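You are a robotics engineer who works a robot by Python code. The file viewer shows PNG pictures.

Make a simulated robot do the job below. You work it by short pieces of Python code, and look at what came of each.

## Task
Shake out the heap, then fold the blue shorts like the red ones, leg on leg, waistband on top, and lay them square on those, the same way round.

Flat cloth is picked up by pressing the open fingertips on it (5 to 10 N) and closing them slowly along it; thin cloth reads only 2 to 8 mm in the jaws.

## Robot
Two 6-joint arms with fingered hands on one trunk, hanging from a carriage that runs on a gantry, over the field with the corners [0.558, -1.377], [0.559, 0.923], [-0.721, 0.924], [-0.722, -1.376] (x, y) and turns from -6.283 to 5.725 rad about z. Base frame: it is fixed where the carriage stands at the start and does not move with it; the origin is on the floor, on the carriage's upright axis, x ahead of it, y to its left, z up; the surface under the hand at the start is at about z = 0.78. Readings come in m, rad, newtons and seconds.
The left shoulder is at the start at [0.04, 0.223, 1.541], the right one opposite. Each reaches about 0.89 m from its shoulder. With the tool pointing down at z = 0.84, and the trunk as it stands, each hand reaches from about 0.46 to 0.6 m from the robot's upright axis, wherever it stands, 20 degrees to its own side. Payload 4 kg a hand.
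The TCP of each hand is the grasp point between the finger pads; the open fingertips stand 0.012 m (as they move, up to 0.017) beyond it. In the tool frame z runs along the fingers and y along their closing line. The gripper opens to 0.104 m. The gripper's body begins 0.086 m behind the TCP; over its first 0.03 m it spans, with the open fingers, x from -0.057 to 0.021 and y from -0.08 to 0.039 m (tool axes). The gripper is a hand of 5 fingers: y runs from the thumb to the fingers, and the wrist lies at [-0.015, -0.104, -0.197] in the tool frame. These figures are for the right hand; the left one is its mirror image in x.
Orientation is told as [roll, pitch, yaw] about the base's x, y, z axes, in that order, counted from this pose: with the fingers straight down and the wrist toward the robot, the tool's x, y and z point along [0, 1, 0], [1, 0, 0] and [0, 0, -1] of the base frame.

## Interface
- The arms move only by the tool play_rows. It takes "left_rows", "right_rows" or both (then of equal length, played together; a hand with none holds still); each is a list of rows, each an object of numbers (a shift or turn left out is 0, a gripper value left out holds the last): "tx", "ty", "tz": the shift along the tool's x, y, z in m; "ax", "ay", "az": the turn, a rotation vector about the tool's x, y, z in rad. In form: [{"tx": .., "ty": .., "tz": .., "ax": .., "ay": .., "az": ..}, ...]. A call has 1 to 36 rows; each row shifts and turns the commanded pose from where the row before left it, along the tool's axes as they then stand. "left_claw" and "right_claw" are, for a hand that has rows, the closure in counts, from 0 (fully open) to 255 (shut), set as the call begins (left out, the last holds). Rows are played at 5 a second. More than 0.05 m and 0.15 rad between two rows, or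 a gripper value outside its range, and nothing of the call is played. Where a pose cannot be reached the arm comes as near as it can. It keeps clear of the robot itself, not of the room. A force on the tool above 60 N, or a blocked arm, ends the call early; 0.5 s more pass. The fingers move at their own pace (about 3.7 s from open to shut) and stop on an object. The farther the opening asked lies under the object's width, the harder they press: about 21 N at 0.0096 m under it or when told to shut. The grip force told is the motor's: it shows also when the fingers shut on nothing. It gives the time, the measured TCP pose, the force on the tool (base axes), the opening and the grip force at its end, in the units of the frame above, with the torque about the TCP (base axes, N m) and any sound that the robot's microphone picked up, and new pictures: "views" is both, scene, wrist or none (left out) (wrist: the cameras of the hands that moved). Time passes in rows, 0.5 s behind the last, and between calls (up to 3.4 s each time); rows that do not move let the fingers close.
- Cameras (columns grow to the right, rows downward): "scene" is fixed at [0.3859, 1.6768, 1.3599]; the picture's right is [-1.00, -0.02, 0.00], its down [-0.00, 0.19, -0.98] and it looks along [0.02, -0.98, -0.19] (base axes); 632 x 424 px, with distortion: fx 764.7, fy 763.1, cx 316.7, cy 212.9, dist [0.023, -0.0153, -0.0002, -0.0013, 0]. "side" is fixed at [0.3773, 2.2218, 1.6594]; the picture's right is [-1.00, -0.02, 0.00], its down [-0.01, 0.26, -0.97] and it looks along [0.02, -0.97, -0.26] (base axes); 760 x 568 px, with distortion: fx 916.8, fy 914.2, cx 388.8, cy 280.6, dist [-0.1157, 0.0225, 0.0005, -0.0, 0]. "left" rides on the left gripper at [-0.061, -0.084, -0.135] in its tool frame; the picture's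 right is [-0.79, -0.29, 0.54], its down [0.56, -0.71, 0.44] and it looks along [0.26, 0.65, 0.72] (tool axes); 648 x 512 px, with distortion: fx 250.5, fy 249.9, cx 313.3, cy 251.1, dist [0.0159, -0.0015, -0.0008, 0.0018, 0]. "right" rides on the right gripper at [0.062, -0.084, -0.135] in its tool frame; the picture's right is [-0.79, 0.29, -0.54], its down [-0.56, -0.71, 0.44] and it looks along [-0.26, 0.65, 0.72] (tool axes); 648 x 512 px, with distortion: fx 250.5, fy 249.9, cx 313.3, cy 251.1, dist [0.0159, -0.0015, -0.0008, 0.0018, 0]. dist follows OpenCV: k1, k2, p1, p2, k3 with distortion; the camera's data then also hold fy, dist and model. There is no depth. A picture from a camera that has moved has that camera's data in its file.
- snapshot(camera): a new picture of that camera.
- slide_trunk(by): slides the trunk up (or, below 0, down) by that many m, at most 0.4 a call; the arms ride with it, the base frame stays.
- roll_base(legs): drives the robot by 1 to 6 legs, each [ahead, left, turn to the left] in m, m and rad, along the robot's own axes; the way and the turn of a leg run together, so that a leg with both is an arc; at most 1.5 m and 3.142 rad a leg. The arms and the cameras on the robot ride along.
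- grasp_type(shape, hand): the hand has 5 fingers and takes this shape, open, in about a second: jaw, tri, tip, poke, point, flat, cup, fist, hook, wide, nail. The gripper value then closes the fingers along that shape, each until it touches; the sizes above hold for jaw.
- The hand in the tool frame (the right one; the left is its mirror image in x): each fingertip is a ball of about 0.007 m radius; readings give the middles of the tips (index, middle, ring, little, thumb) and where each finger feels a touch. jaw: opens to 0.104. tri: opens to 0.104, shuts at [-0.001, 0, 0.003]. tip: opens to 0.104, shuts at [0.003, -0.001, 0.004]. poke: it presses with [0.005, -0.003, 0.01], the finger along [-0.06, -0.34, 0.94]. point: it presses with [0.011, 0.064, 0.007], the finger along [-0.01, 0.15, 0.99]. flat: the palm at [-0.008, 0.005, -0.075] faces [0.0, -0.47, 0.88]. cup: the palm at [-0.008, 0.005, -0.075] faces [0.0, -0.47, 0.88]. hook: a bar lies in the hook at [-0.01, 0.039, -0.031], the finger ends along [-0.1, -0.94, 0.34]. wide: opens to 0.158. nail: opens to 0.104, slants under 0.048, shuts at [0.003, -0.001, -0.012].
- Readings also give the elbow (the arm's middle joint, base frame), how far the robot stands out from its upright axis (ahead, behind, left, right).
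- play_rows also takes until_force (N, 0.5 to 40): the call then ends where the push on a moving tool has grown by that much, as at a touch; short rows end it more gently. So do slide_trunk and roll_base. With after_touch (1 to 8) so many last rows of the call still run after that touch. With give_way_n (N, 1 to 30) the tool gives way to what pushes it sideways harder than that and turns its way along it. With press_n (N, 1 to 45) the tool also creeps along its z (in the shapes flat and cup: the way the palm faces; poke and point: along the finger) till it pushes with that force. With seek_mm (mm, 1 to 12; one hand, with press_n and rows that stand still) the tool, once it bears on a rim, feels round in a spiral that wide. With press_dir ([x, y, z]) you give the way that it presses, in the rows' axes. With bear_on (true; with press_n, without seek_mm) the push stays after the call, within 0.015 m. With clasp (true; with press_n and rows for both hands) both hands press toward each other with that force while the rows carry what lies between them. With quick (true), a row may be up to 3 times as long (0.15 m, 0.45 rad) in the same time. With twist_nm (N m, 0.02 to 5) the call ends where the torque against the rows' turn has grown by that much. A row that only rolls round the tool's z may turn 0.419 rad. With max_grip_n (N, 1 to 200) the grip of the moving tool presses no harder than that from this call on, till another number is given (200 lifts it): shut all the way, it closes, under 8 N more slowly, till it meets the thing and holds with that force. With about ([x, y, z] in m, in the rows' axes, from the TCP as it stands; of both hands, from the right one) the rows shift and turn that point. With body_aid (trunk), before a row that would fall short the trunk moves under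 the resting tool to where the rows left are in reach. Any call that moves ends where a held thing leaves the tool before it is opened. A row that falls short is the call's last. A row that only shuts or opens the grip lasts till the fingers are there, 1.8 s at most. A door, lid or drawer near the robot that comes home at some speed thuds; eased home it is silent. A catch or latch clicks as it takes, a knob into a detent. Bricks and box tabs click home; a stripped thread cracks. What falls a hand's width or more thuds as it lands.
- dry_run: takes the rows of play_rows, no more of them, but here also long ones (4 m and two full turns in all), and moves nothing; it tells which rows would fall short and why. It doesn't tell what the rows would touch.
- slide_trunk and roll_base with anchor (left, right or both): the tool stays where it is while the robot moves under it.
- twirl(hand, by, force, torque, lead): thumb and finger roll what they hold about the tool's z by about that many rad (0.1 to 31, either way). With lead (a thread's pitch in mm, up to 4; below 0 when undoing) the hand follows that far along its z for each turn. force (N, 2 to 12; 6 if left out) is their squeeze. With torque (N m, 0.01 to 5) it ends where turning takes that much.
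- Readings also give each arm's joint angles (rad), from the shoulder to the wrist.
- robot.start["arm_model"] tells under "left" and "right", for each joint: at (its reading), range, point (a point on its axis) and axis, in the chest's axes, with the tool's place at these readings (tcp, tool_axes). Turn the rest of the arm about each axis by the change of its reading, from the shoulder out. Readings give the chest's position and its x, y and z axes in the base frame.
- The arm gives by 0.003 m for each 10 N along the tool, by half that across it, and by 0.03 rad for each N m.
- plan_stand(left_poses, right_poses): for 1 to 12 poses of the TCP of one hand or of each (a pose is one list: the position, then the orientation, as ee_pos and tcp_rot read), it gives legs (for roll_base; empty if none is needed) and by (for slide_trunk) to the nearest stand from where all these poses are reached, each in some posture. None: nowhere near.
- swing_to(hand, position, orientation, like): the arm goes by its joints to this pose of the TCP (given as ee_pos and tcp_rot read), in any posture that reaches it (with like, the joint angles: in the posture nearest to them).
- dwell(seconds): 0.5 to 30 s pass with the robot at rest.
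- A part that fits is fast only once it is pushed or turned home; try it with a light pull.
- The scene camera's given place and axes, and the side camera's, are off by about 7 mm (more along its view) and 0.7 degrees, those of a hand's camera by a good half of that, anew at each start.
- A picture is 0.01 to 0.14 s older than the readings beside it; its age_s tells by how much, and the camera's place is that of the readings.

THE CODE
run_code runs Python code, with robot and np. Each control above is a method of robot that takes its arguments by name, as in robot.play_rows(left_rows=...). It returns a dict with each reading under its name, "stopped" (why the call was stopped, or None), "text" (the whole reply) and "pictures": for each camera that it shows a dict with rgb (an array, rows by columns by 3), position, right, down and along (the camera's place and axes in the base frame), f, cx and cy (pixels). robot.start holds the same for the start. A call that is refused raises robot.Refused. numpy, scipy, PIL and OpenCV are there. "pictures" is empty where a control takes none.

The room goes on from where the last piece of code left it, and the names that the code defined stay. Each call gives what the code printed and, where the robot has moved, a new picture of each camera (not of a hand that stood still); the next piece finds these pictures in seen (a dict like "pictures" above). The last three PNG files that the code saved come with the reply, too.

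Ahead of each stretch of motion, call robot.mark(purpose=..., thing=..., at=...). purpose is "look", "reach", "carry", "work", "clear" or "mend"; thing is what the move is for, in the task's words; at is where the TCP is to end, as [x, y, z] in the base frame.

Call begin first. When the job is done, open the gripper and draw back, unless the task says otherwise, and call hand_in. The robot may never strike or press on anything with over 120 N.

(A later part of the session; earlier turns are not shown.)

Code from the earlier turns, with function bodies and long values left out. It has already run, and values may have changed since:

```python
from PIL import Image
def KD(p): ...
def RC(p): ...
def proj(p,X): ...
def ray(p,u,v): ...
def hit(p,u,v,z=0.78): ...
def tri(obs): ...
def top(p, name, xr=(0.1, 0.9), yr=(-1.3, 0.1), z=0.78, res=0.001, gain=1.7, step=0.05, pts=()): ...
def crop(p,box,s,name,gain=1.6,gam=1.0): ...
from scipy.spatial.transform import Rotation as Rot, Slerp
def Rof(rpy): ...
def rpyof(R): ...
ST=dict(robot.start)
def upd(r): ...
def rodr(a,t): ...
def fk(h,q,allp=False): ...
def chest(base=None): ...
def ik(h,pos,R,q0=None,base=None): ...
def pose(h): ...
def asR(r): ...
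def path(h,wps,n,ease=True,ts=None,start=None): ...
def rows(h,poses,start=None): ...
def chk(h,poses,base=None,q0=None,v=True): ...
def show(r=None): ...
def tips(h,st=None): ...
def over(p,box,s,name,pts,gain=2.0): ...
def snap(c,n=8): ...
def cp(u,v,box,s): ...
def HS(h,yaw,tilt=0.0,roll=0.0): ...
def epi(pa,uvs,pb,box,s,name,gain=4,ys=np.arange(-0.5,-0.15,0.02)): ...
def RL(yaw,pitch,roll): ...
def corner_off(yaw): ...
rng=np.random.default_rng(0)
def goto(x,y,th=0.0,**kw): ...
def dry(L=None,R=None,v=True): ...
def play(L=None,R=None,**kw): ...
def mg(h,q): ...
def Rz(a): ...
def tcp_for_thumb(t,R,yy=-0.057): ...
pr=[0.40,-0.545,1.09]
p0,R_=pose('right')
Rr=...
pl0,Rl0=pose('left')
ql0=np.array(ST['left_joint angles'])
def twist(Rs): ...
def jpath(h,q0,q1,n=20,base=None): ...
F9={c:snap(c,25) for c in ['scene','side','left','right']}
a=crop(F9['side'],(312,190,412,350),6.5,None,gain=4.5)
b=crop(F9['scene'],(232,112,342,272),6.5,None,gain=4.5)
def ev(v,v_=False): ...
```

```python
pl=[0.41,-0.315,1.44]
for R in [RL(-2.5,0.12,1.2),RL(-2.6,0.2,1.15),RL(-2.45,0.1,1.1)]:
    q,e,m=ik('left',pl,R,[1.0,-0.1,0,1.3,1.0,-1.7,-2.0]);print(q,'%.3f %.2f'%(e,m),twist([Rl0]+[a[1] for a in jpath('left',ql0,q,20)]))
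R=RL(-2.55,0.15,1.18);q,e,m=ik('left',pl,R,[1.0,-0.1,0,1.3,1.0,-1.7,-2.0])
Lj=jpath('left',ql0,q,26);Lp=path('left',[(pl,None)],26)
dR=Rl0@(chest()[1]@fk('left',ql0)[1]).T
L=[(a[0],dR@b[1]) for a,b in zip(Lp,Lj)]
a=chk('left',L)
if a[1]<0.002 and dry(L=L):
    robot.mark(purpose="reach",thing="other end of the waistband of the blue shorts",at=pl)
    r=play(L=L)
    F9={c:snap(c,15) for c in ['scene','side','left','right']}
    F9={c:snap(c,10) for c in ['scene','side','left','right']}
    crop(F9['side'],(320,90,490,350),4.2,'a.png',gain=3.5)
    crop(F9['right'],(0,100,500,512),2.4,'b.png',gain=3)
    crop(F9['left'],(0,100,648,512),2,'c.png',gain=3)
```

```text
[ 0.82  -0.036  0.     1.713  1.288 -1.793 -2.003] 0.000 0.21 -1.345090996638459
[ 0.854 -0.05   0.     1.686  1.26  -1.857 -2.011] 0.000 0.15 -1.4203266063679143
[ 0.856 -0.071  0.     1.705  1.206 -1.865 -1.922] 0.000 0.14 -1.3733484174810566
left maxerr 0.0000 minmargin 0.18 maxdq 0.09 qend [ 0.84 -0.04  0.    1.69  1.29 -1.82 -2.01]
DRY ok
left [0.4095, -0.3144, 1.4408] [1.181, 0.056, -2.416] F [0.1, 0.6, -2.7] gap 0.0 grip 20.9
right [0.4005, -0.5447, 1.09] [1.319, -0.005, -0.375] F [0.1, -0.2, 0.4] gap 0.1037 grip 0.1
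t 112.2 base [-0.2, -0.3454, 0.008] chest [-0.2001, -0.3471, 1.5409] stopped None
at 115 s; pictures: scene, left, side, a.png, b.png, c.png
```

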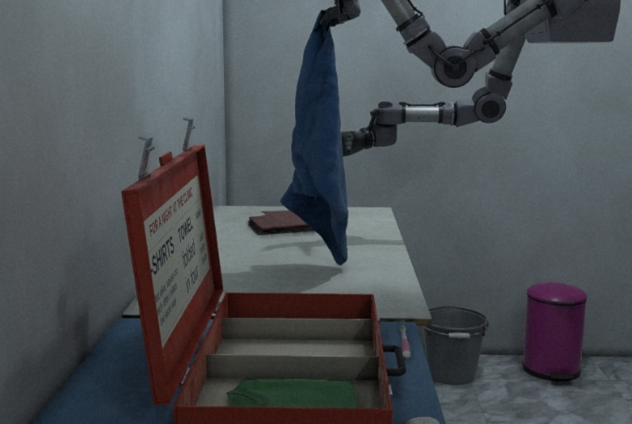

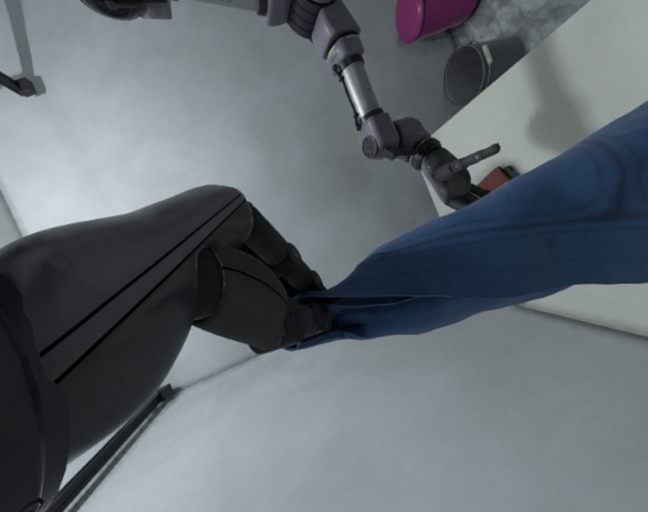

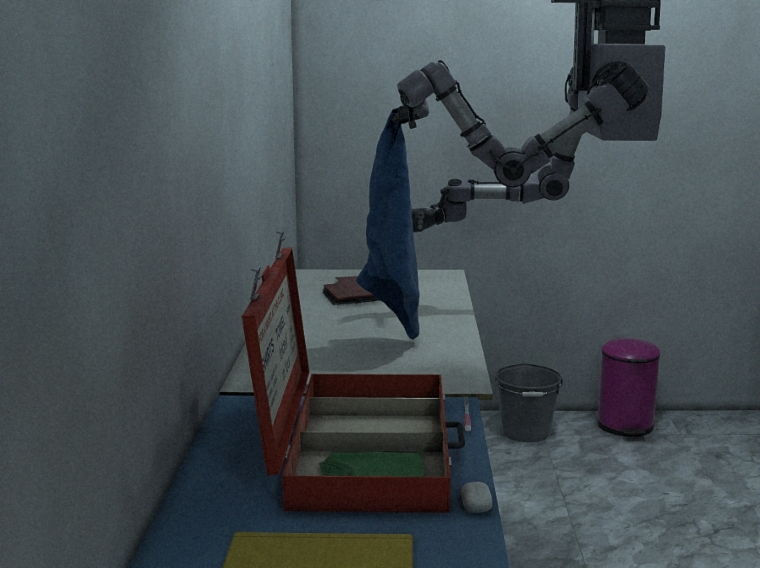

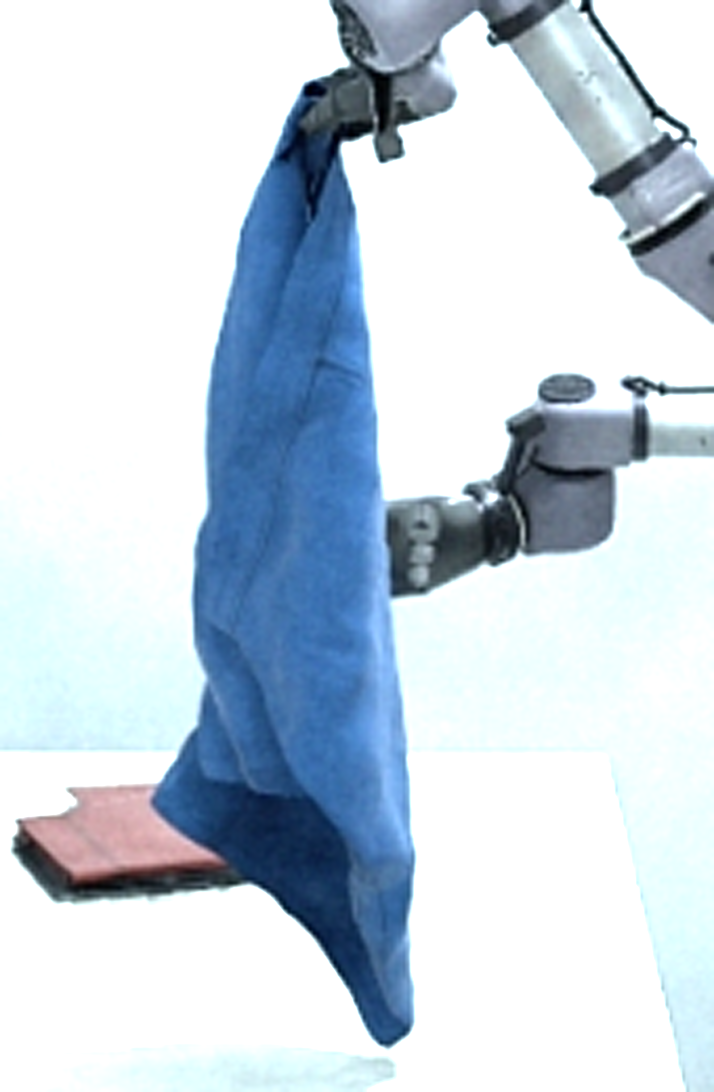

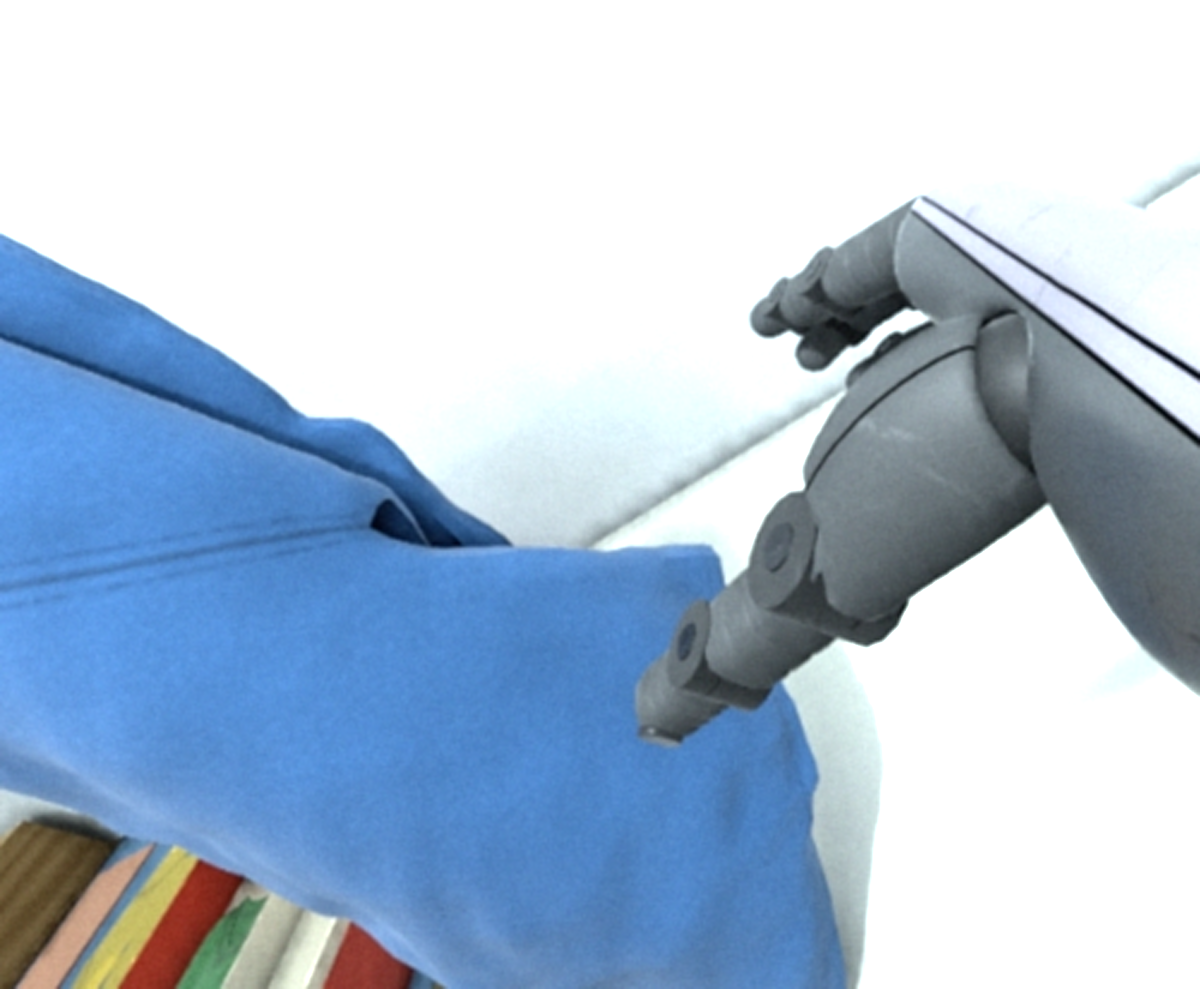

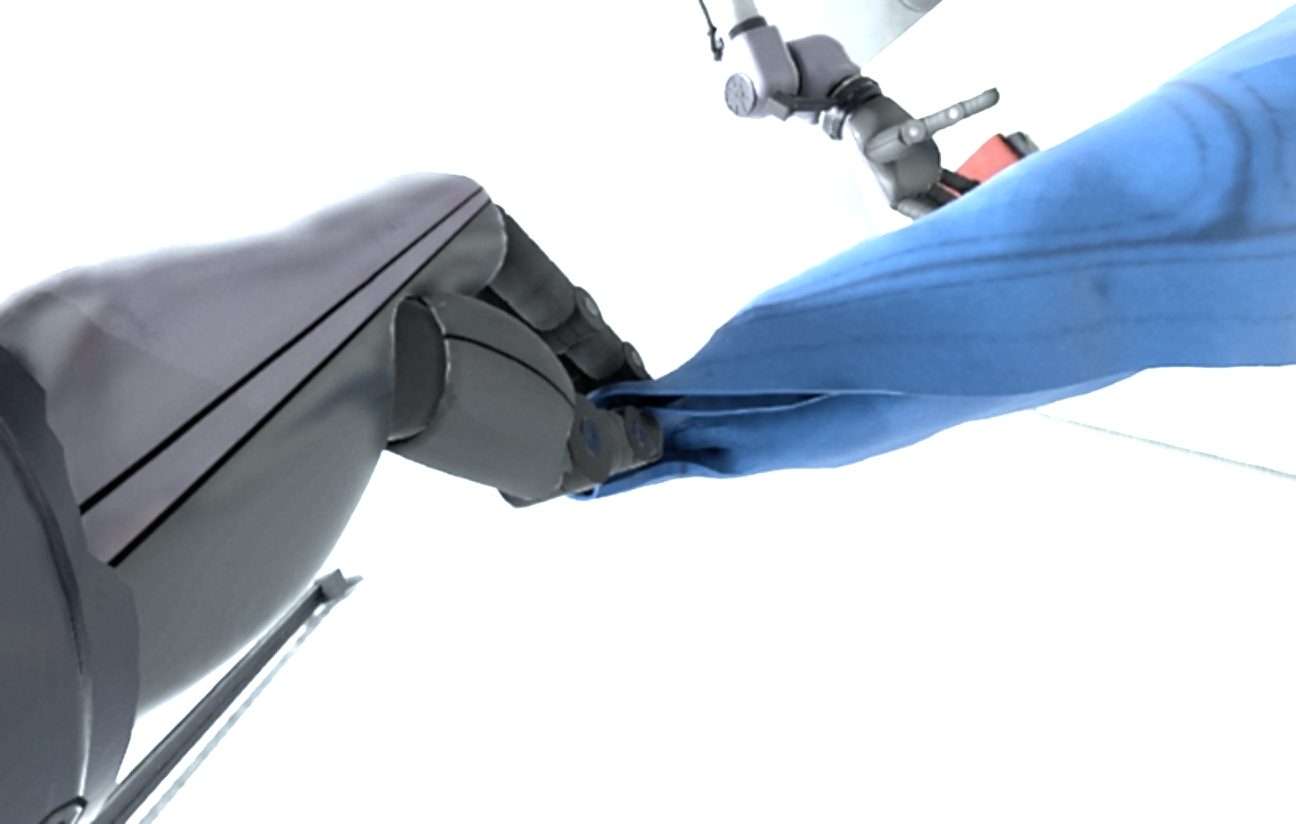

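```python
for zc in [1.541,1.46,1.40]:
    B=[-0.2,-0.347,0,zc];print('trunk',zc)
    for p,r_ in [([0.51,-0.31,1.46],[-0.55,-0.3,-0.2]),([0.51,-0.30,1.46],[-0.6,-0.35,-0.1]),([0.24,-0.25,1.08],[-0.2,-0.2,-0.7]),([0.32,-0.08,0.82],[0,-0.3,-0.2]),([0.55,-0.17,1.32],[0,-0.7,-0.3]),([0.25,-0.17,0.80],[0,-0.4,-0.2])]:
        q,e,m=ik('left',p,r_,[0.9,-0.1,0,1.5,0.5,-1.2,-0.1],base=B);print('   L',p,r_,q,'%.3f %.2f'%(e,mg('left',q)))
    for p,r_ in [([0.44,-0.33,0.98],HS('right',1.2,0.3)),([0.44,-0.33,0.98],HS('right',1.15,0.55)),([0.46,-0.62,0.88],Rof([0,-0.4,0.3])),([0.56,-0.52,0.82],Rof([0,-0.5,0.3])),([0.33,-0.42,0.79],Rof([0,0,0.5]))]:
        q,e,m=ik('right',p,r_,[0.4,-0.1,0,1.2,1.0,-0.6,0.1],base=B);print('   R',p,q,'%.3f %.2f'%(e,mg('right',q)))
```

```text
trunk 1.541
   L [0.51, -0.31, 1.46] [-0.55, -0.3, -0.2] [ 1.006 -0.229  0.     1.431  0.371 -1.476  0.202] 0.000 0.17
   L [0.51, -0.3, 1.46] [-0.6, -0.35, -0.1] [ 0.941 -0.234  0.     1.517  0.328 -1.416  0.254] 0.000 0.17
   L [0.24, -0.25, 1.08] [-0.2, -0.2, -0.7] [-0.036 -0.174  0.     1.977  0.512 -1.406 -0.65 ] 0.000 0.02
   L [0.32, -0.08, 0.82] [0, -0.3, -0.2] [ 0.273  0.128  0.     0.719  1.431 -0.265 -1.462] 0.000 0.25
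   L [0.55, -0.17, 1.32] [0, -0.7, -0.3] [ 0.633 -0.072  0.     1.508  0.32  -0.844 -0.333] 0.000 0.28
   L [0.25, -0.17, 0.8] [0, -0.4, -0.2] [ 0.074  0.067  0.     0.809  2.226 -0.267 -2.289] 0.000 0.26
   R [0.44, -0.33, 0.98] [ 0.596 -0.102  0.     0.389  2.087 -0.494 -0.977] 0.013 0.05
   R [0.44, -0.33, 0.98] [ 0.45  -0.261  0.     0.755  0.881 -0.227  0.002] 0.000 0.03
   R [0.46, -0.62, 0.88] [ 0.636  0.16   0.     0.383  1.608 -0.376 -1.71 ] 0.034 0.05
   R [0.56, -0.52, 0.82] [ 0.662  0.01   0.     0.392  1.639 -0.207 -1.793] 0.138 0.06
   R [0.33, -0.42, 0.79] [ 0.559 -0.209  0.     0.223  0.446 -0.198 -0.854] 0.030 -0.05
trunk 1.46
   L [0.51, -0.31, 1.46] [-0.55, -0.3, -0.2] [ 1.181 -0.219  0.     1.366  0.384 -1.561  0.275] 0.000 0.18
   L [0.51, -0.3, 1.46] [-0.6, -0.35, -0.1] [ 1.116 -0.225  0.     1.463  0.332 -1.514  0.329] 0.000 0.18
   L [0.24, -0.25, 1.08] [-0.2, -0.2, -0.7] [ 0.039 -0.226  0.     2.162  0.454 -1.64  -0.54 ] 0.000 -0.04
   L [0.32, -0.08, 0.82] [0, -0.3, -0.2] [ 0.054  0.074  0.     1.239  0.558 -0.402 -0.581] 0.000 0.26
   L [0.55, -0.17, 1.32] [0, -0.7, -0.3] [ 0.751 -0.078  0.     1.573  0.268 -1.016 -0.257] 0.000 0.31
   L [0.25, -0.17, 0.8] [0, -0.4, -0.2] [-0.15  -0.1    0.     1.361  0.628 -0.231 -0.81 ] 0.000 0.09
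   R [0.44, -0.33, 0.98] [ 0.335 -0.229  0.     1.092  1.069 -0.432  0.02 ] 0.000 0.03
   R [0.44, -0.33, 0.98] [ 0.312 -0.353  0.     1.15   0.303 -0.441  0.504] 0.000 -0.10
   R [0.46, -0.62, 0.88] [ 0.477  0.132  0.     0.842  0.968 -0.455 -0.997] 0.000 0.33
   R [0.56, -0.52, 0.82] [ 0.733  0.009  0.     0.376  1.552 -0.23  -1.691] 0.082 0.05
   R [0.33, -0.42, 0.79] [ 0.329 -0.256  0.     0.816  0.083 -0.573 -0.545] 0.000 0.00
trunk 1.4
   L [0.51, -0.31, 1.46] [-0.55, -0.3, -0.2] [ 1.327 -0.205  0.     1.274  0.405 -1.598  0.319] 0.000 0.19
   L [0.51, -0.3, 1.46] [-0.6, -0.35, -0.1] [ 1.259 -0.212  0.     1.383  0.348 -1.56   0.376] 0.000 0.19
   L [0.24, -0.25, 1.08] [-0.2, -0.2, -0.7] [ 0.138 -0.264  0.     2.265  0.421 -1.822 -0.459] 0.000 -0.06
   L [0.32, -0.08, 0.82] [0, -0.3, -0.2] [-0.013  0.077  0.     1.488  0.395 -0.562 -0.393] 0.000 0.27
   L [0.55, -0.17, 1.32] [0, -0.7, -0.3] [ 0.861 -0.08   0.     1.583  0.245 -1.129 -0.213] 0.000 0.32
   L [0.25, -0.17, 0.8] [0, -0.4, -0.2] [-0.227 -0.142  0.     1.597  0.357 -0.375 -0.572] 0.000 0.05
   R [0.44, -0.33, 0.98] [ 0.279 -0.298  0.     1.326  0.719 -0.538  0.335] 0.000 -0.05
   R [0.44, -0.33, 0.98] [ 0.287 -0.401  0.     1.351  0.179 -0.613  0.593] 0.002 -0.16
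   R [0.46, -0.62, 0.88] [ 0.384  0.126  0.     1.15   0.679 -0.593 -0.663] 0.000 0.40
   R [0.56, -0.52, 0.82] [ 0.796  0.006  0.     0.36   1.443 -0.251 -1.571] 0.044 0.04
   R [0.33, -0.42, 0.79] [ 0.233 -0.298  0.     1.15   0.016 -0.814 -0.524] 0.000 -0.07
at 115 s; pictures: none, as the robot has not moved
```

```python
B1=[-0.13,-0.56,0,1.541];B2=[-0.25,-0.56,0,1.541]
sh=np.array([B1[0]+0.2,B1[1]+0.347,0])
p0,R_=pose('left');q0=np.array(ST['left_joint angles'])
pa=[0.635,-0.535,1.45];Ra=RL(0.05,-0.2,-0.7)
qa,e,m=ik('left',pa,Ra,[1.1,-0.2,0,1.2,0.3,-1.3,0.3],base=B1);print(qa,e,m)
print('twist',twist([R_]+[a[1] for a in jpath('left',q0,qa,20,B1)]))
L=path('left',[([0.52,-0.45,1.28],RL(0.05,-0.15,-0.75)),([0.33,-0.375,1.135],RL(0.0,-0.1,-0.8))],20,start=(pa,Ra))
qb,_,_=chk('left',L,base=B1,q0=qa)
L=path('left',[([0.225,-0.24,1.07],RL(-0.1,-0.2,-0.5)),([0.26,-0.10,0.88],RL(-0.25,-0.3,-0.1))],14,start=([0.21,-0.375,1.135],L[-1][1]))
qc,_,_=chk('left',L,base=B2,q0=qb)
```

```text
[ 1.077 -0.29   0.     1.18   0.116 -1.264  0.583] 7.275384470482797e-08 0.11141018597394725
twist 1.976577178447431
left maxerr 0.0000 minmargin 0.12 maxdq 0.07 qend [-0.15  0.25  0.    2.08  0.8  -1.02  0.39]
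left maxerr 0.0058 minmargin 0.35 maxdq 0.32 qend [ 0.47  0.49  0.    0.38  1.81 -0.71 -1.68]
at 115 s; pictures: none, as the robot has not moved
```

```python
pa=[0.635,-0.535,1.45]
robot.mark(purpose="work",thing="shake out the blue shorts",at=pa)
r=goto(-0.13,-0.56)
p0,R_=pose('left');q0=np.array(ST['left_joint angles'])
qa,e,m=ik('left',pa,Ra,[1.1,-0.2,0,1.2,0.3,-1.3,0.3]);print(qa,e,m)
Lj=jpath('left',q0,qa,28);Lp=path('left',[(pa,None)],28)
dR=R_@(chest()[1]@fk('left',q0)[1]).T
L=[(a[0],dR@b[1]) for a,b in zip(Lp,Lj)]
a=chk('left',L)
if a[1]<0.002 and dry(L=L):
    r=play(L=L)
    F9={c:snap(c,10) for c in ['scene','side','left','right']}
    crop(F9['side'],(250,80,450,350),4,'a.png',gain=3.5)
    crop(F9['right'],(0,0,648,512),1.8,'b.png',gain=3)
    crop(F9['left'],(0,100,648,512),2,'c.png',gain=2.5)
```

```text
left [0.4803, -0.5247, 1.4407] [1.18, 0.054, -2.414] F [0.3, 0.3, -2.8] gap 0.0 grip 21.1
right [0.4715, -0.7546, 1.0901] [1.319, -0.005, -0.373] F [0.1, -0.2, 0.5] gap 0.1037 grip 0.0
t 117.2 base [-0.1284, -0.5593, 0.008] chest [-0.1294, -0.5579, 1.5409] stopped None
[ 1.082 -0.305  0.     1.165  0.11  -1.256  0.582] 1.6410944036419297e-10 0.09665846398282829
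left maxerr 0.0000 minmargin 0.10 maxdq 0.11 qend [ 1.08 -0.3   0.    1.16  0.11 -1.26  0.58]
DRY ok
left [0.635, -0.5354, 1.45] [-0.708, -0.15, 0.176] F [0.1, 0.4, -2.8] gap 0.0 grip 21.5
right [0.4716, -0.7551, 1.09] [1.319, -0.005, -0.373] F [0.3, -0.1, 0.5] gap 0.1037 grip 0.1
t 123.4 base [-0.1298, -0.5588, 0.013] chest [-0.1293, -0.5584, 1.5409] stopped None
at 125 s; pictures: scene, right, left, side, a.png, b.png, c.png
```

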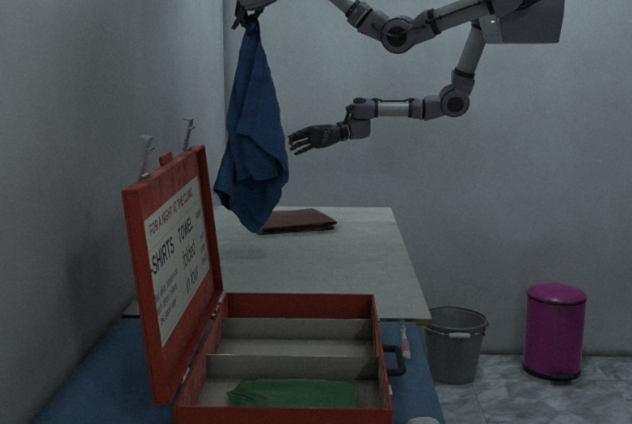

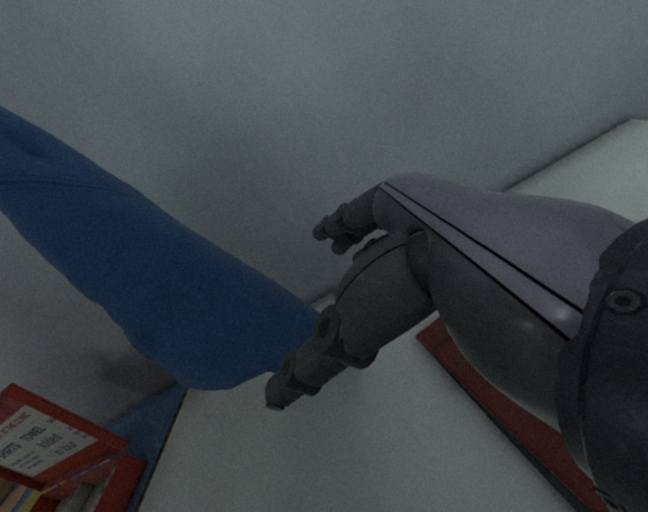

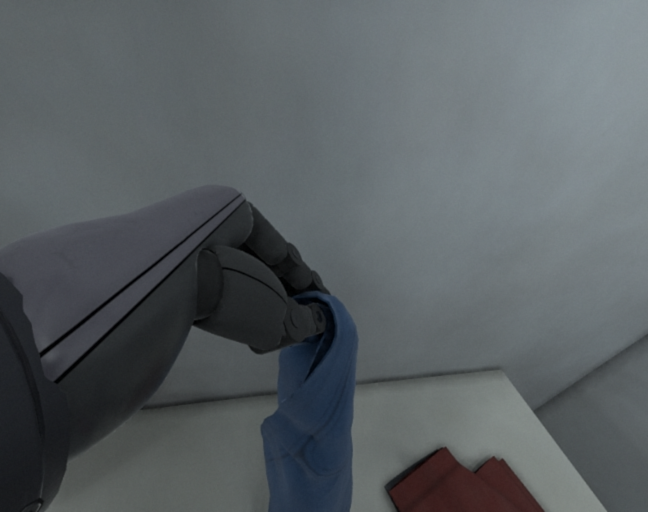

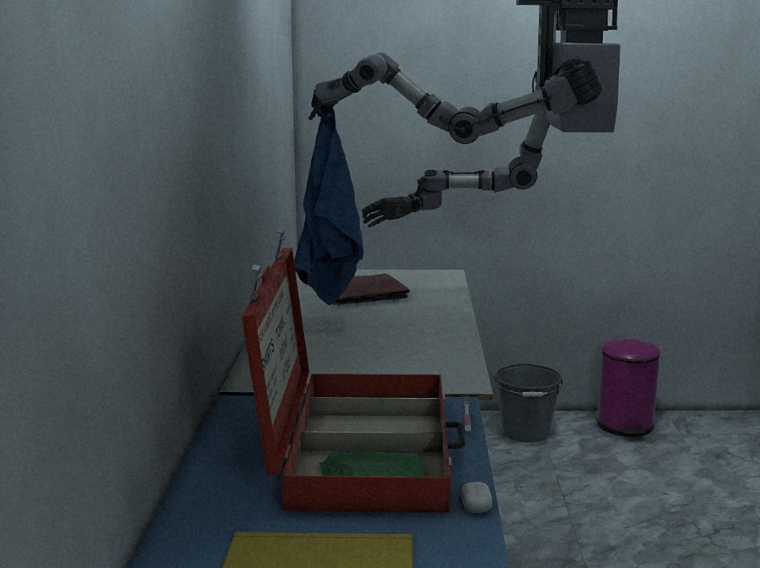

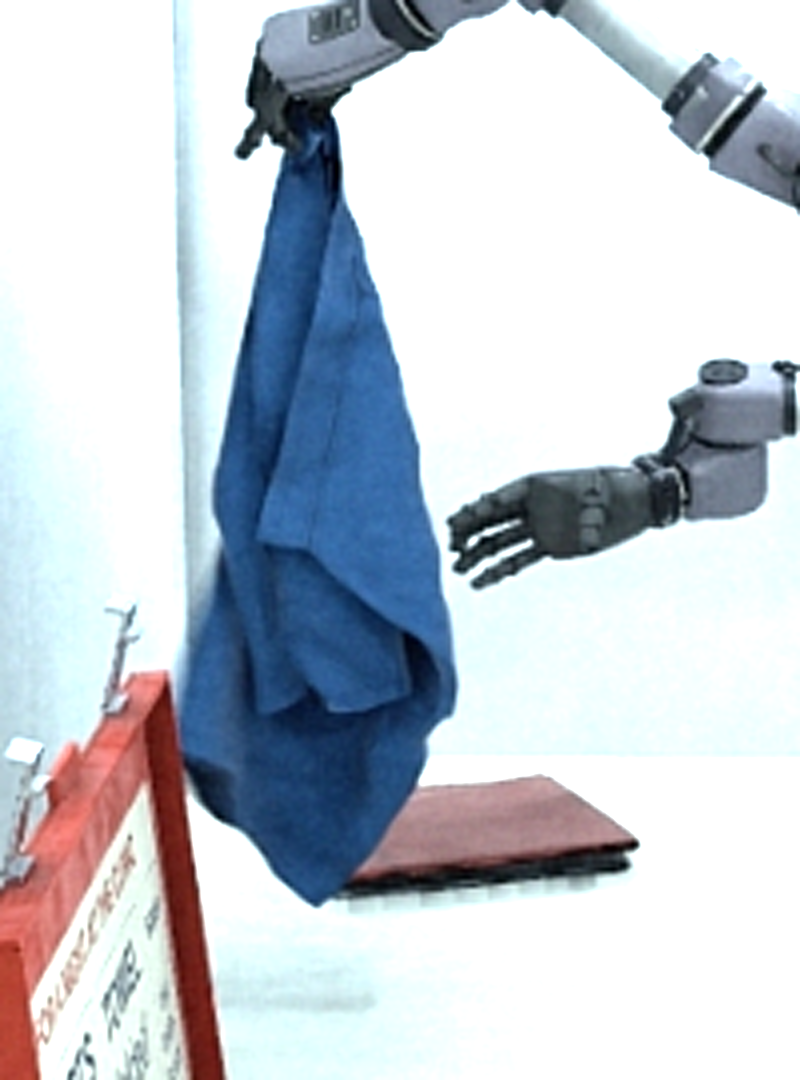

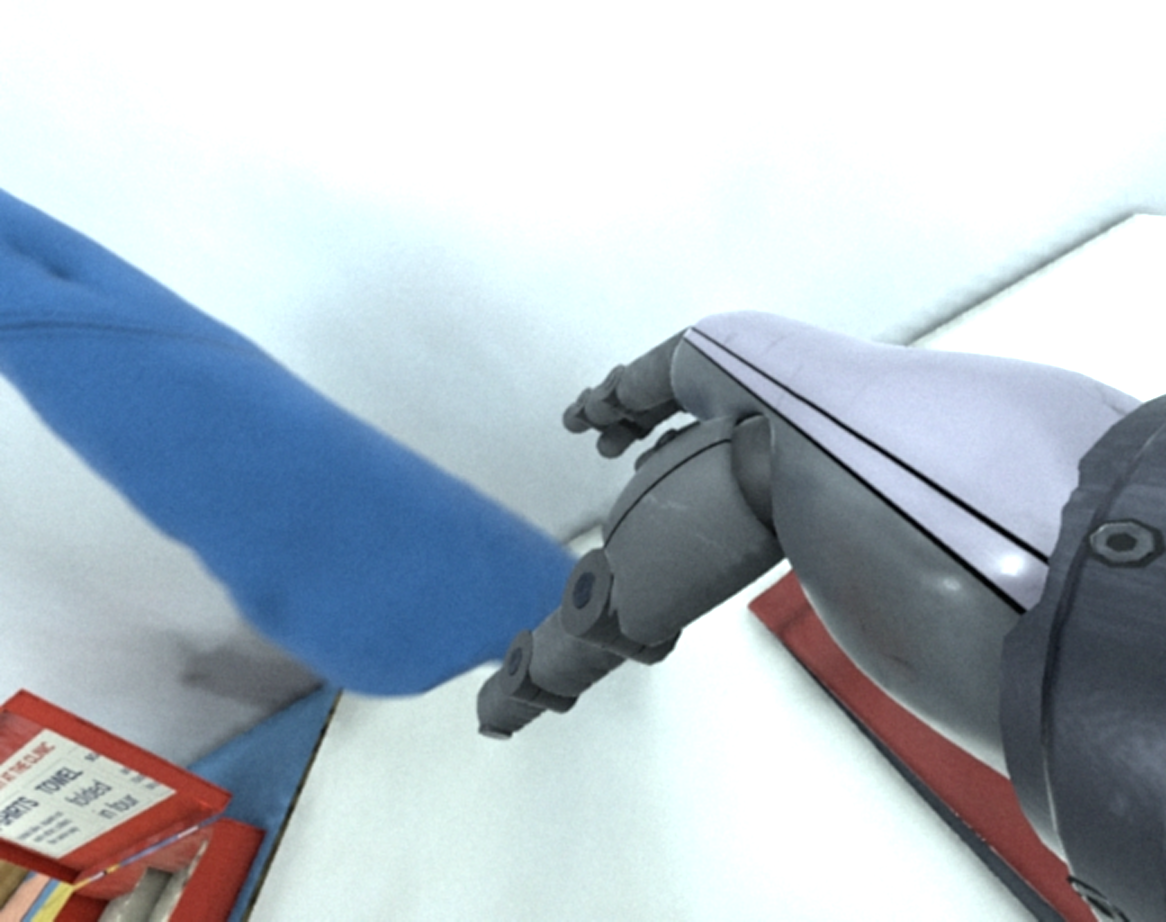

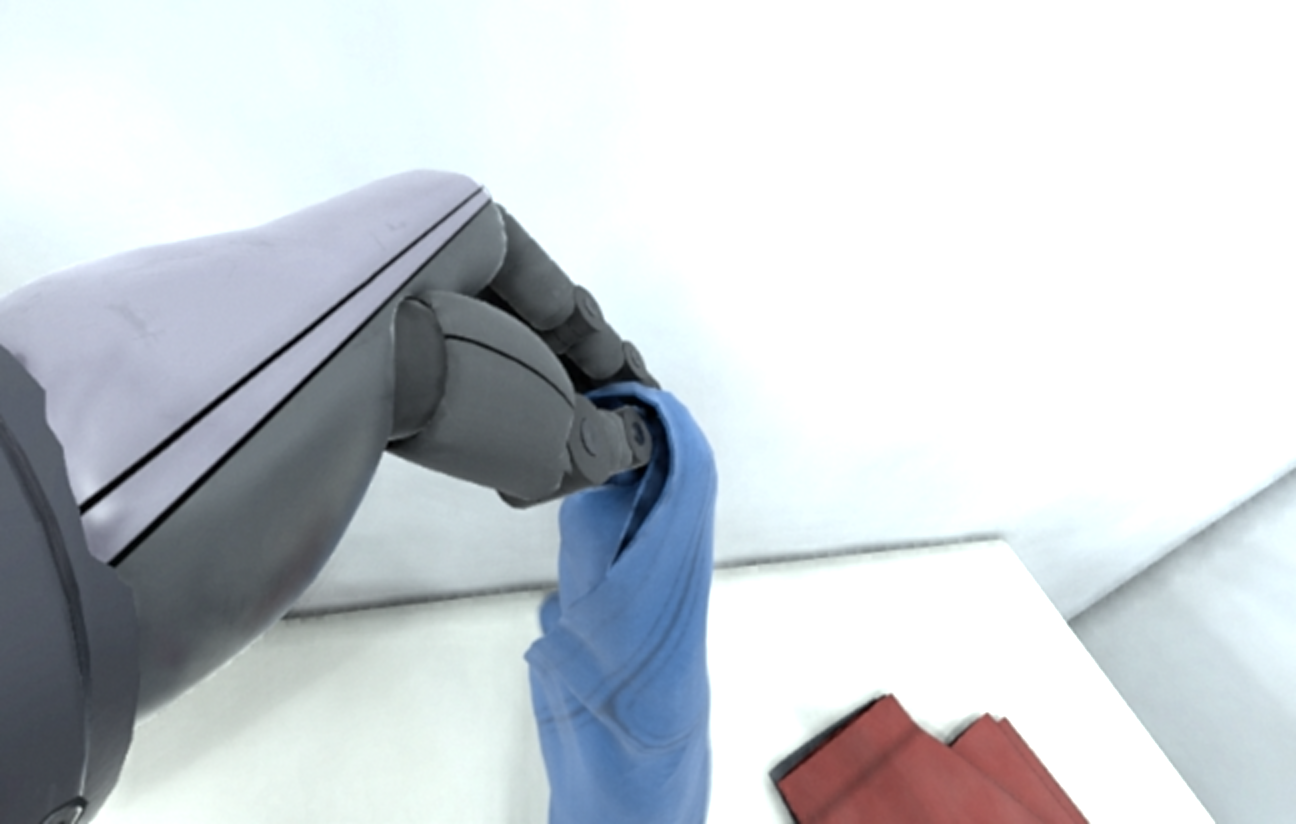

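```python
pe=[0.29,-0.32,1.16]
L=path('left',[([0.625,-0.505,1.385],RL(0.05,-0.2,-0.7)),([0.52,-0.385,1.27],RL(0.1,-0.15,-0.75)),(pe,RL(0.1,-0.1,-0.8))],24)
a=chk('left',L)
if a[1]<0.002 and dry(L=L):
    robot.mark(purpose="work",thing="shake out the blue shorts",at=pe)
    r=play(L=L)
    F9={c:snap(c,10) for c in ['scene','side','left','right']}
    crop(F9['side'],(280,180,500,380),5,'a.png',gain=3.2)
    crop(F9['right'],(0,100,500,512),2.2,'b.png',gain=3)
    crop(F9['left'],(0,100,648,512),2,'c.png',gain=2.5)
```

```text
left maxerr 0.0000 minmargin 0.11 maxdq 0.08 qend [-0.34  0.52  0.    2.23  0.8  -0.81  0.65]
DRY ok
left [0.2902, -0.3212, 1.1595] [-0.806, -0.072, 0.175] F [0.7, 0.3, -1.7] gap 0.0 grip 20.7
right [0.4718, -0.7553, 1.0902] [1.319, -0.005, -0.373] F [0.2, -0.1, 0.5] gap 0.1037 grip 0.2
t 133.6 base [-0.1298, -0.5588, 0.013] chest [-0.1292, -0.5584, 1.5409] stopped None
at 135 s; pictures: scene, left, side, a.png, b.png, c.png
```

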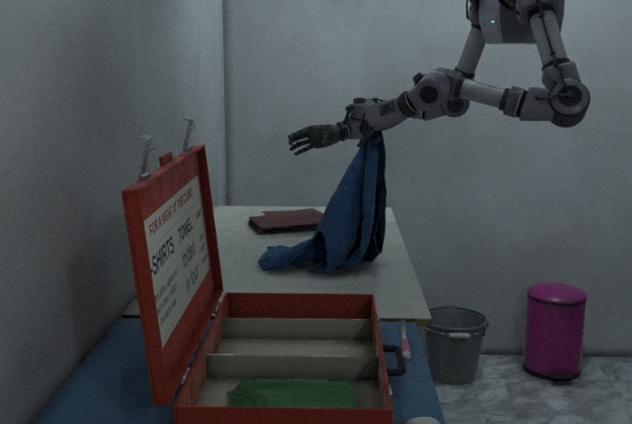

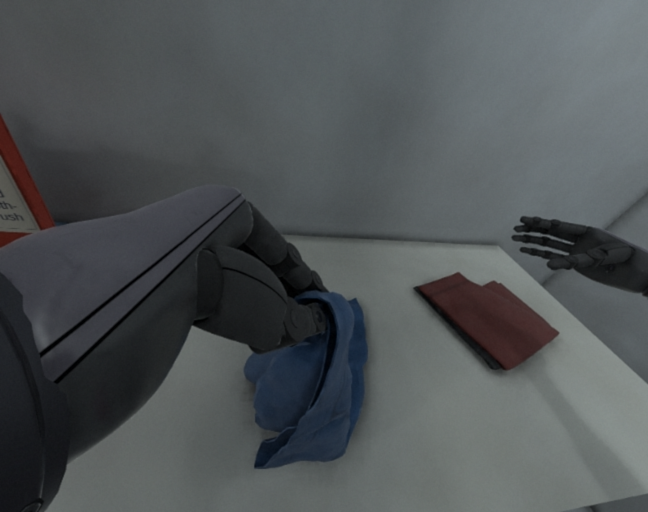

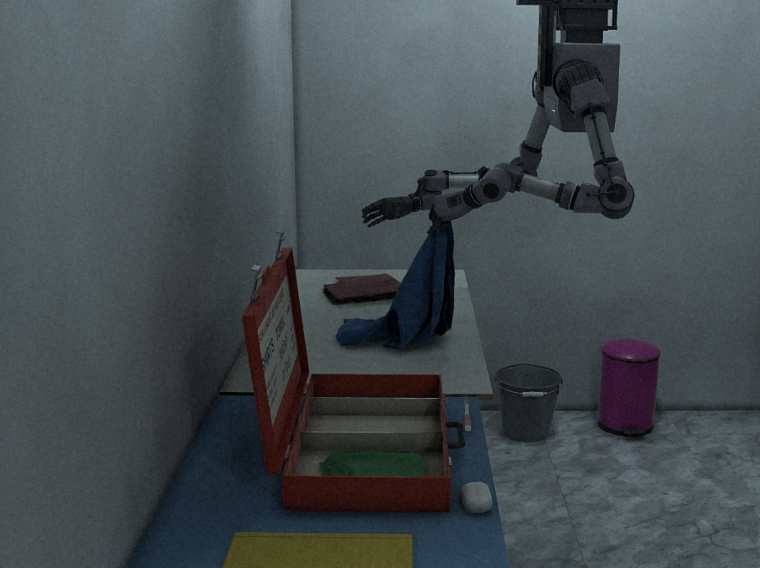

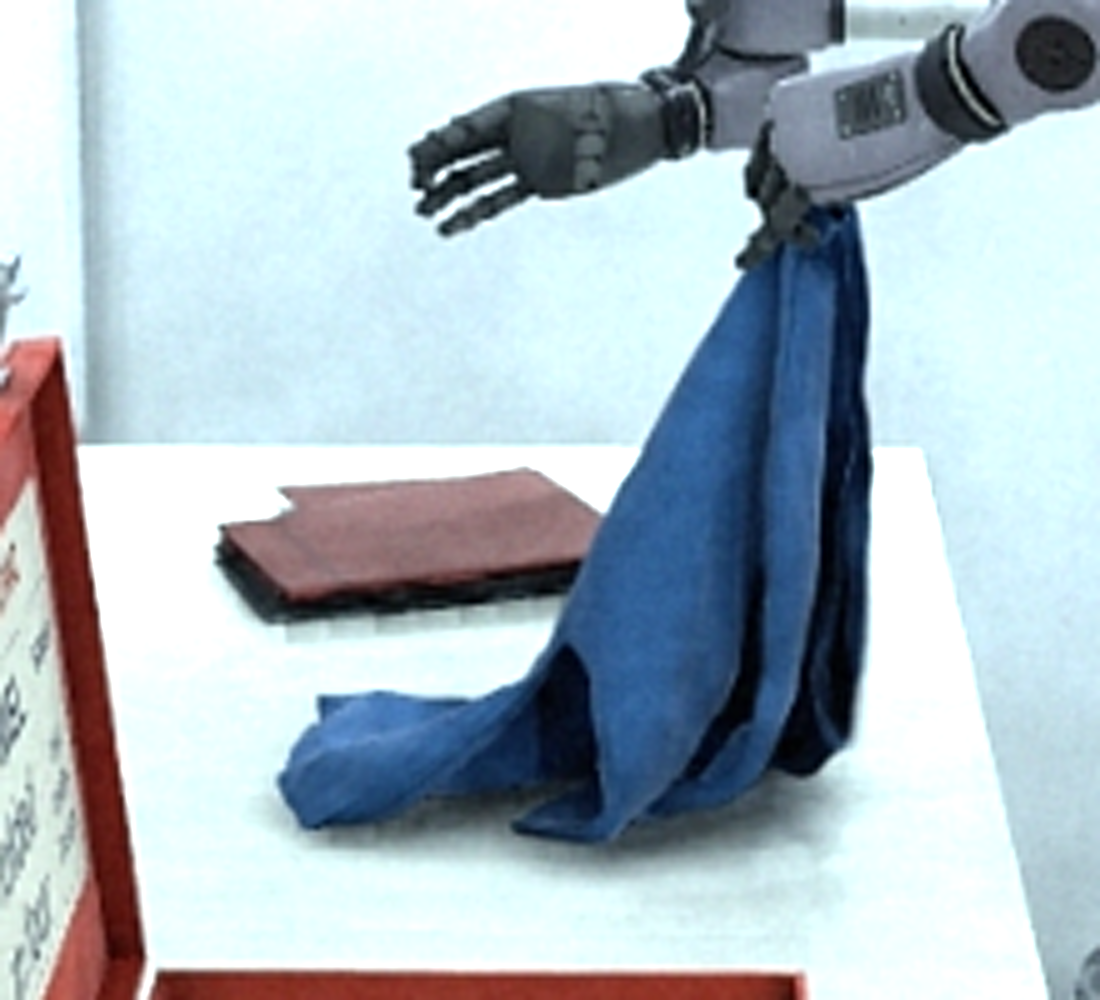

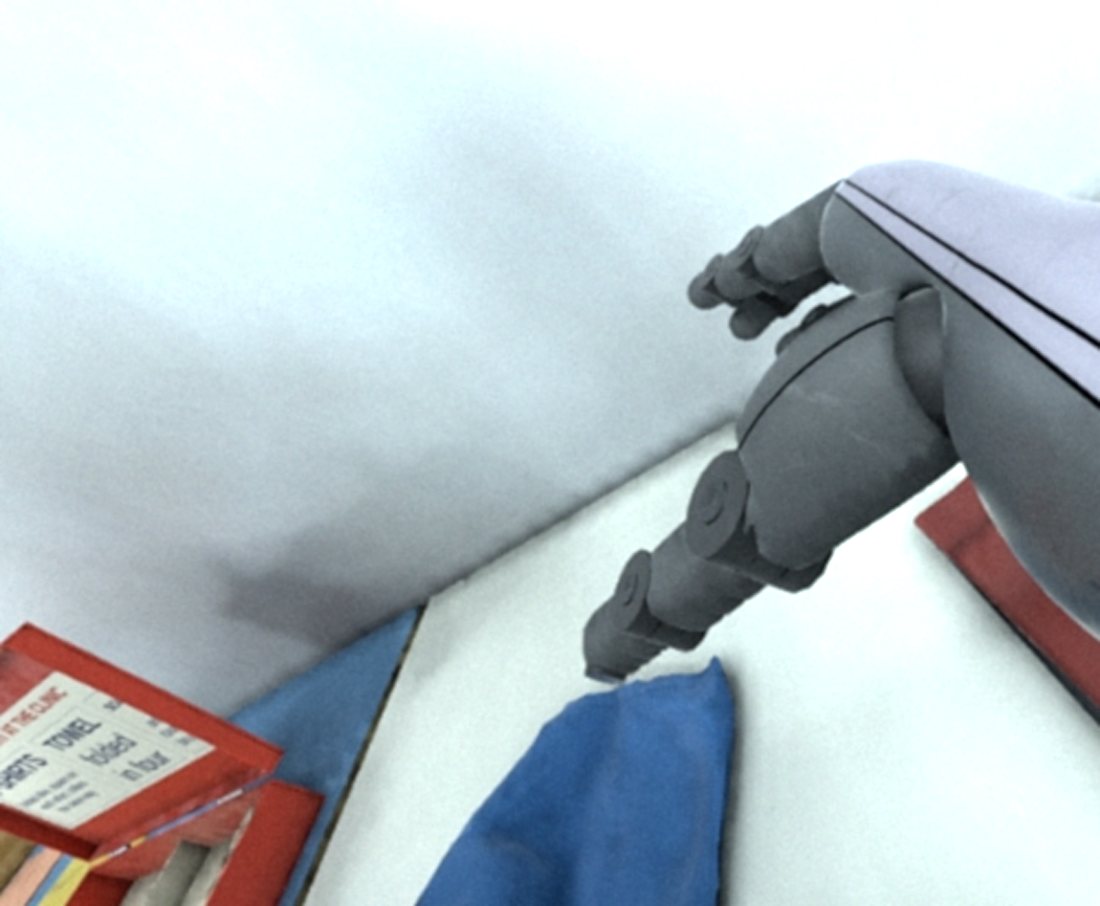

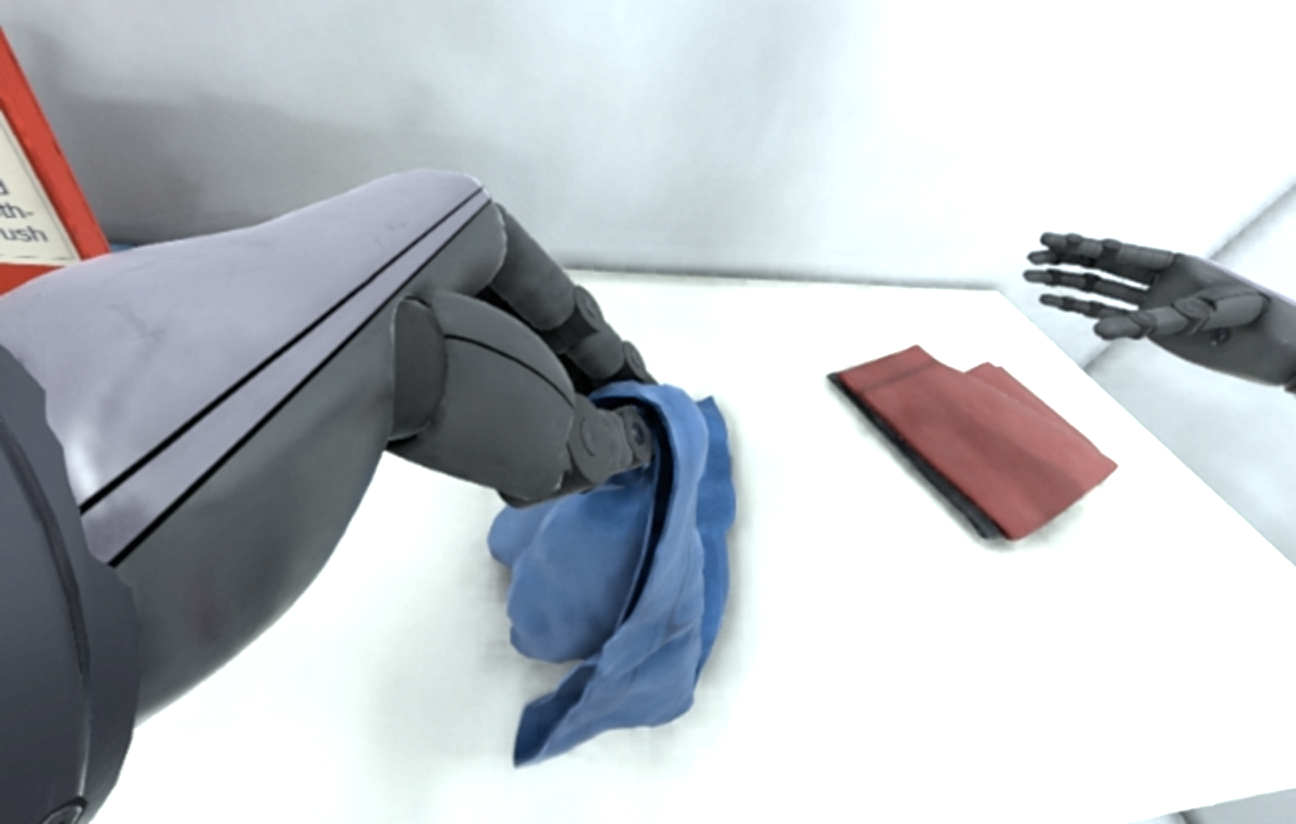

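```python
F9={c:snap(c,20) for c in ['scene','side','left']}
crop(F9['left'],(225,340,395,490),7,'a.png',gain=2.8)
top(F9['left'],'b.png',xr=(0.15,0.7),yr=(-0.62,-0.15),z=0.80,res=0.0005,gain=2.4)
a=crop(F9['side'],(395,270,470,360),9,None,gain=6)
b=crop(F9['scene'],(325,195,400,285),9,None,gain=6)
Image.fromarray(np.hstack([a,b])).save('c.png')
```

```text
at 136 s; pictures: a.png, b.png, c.png
```

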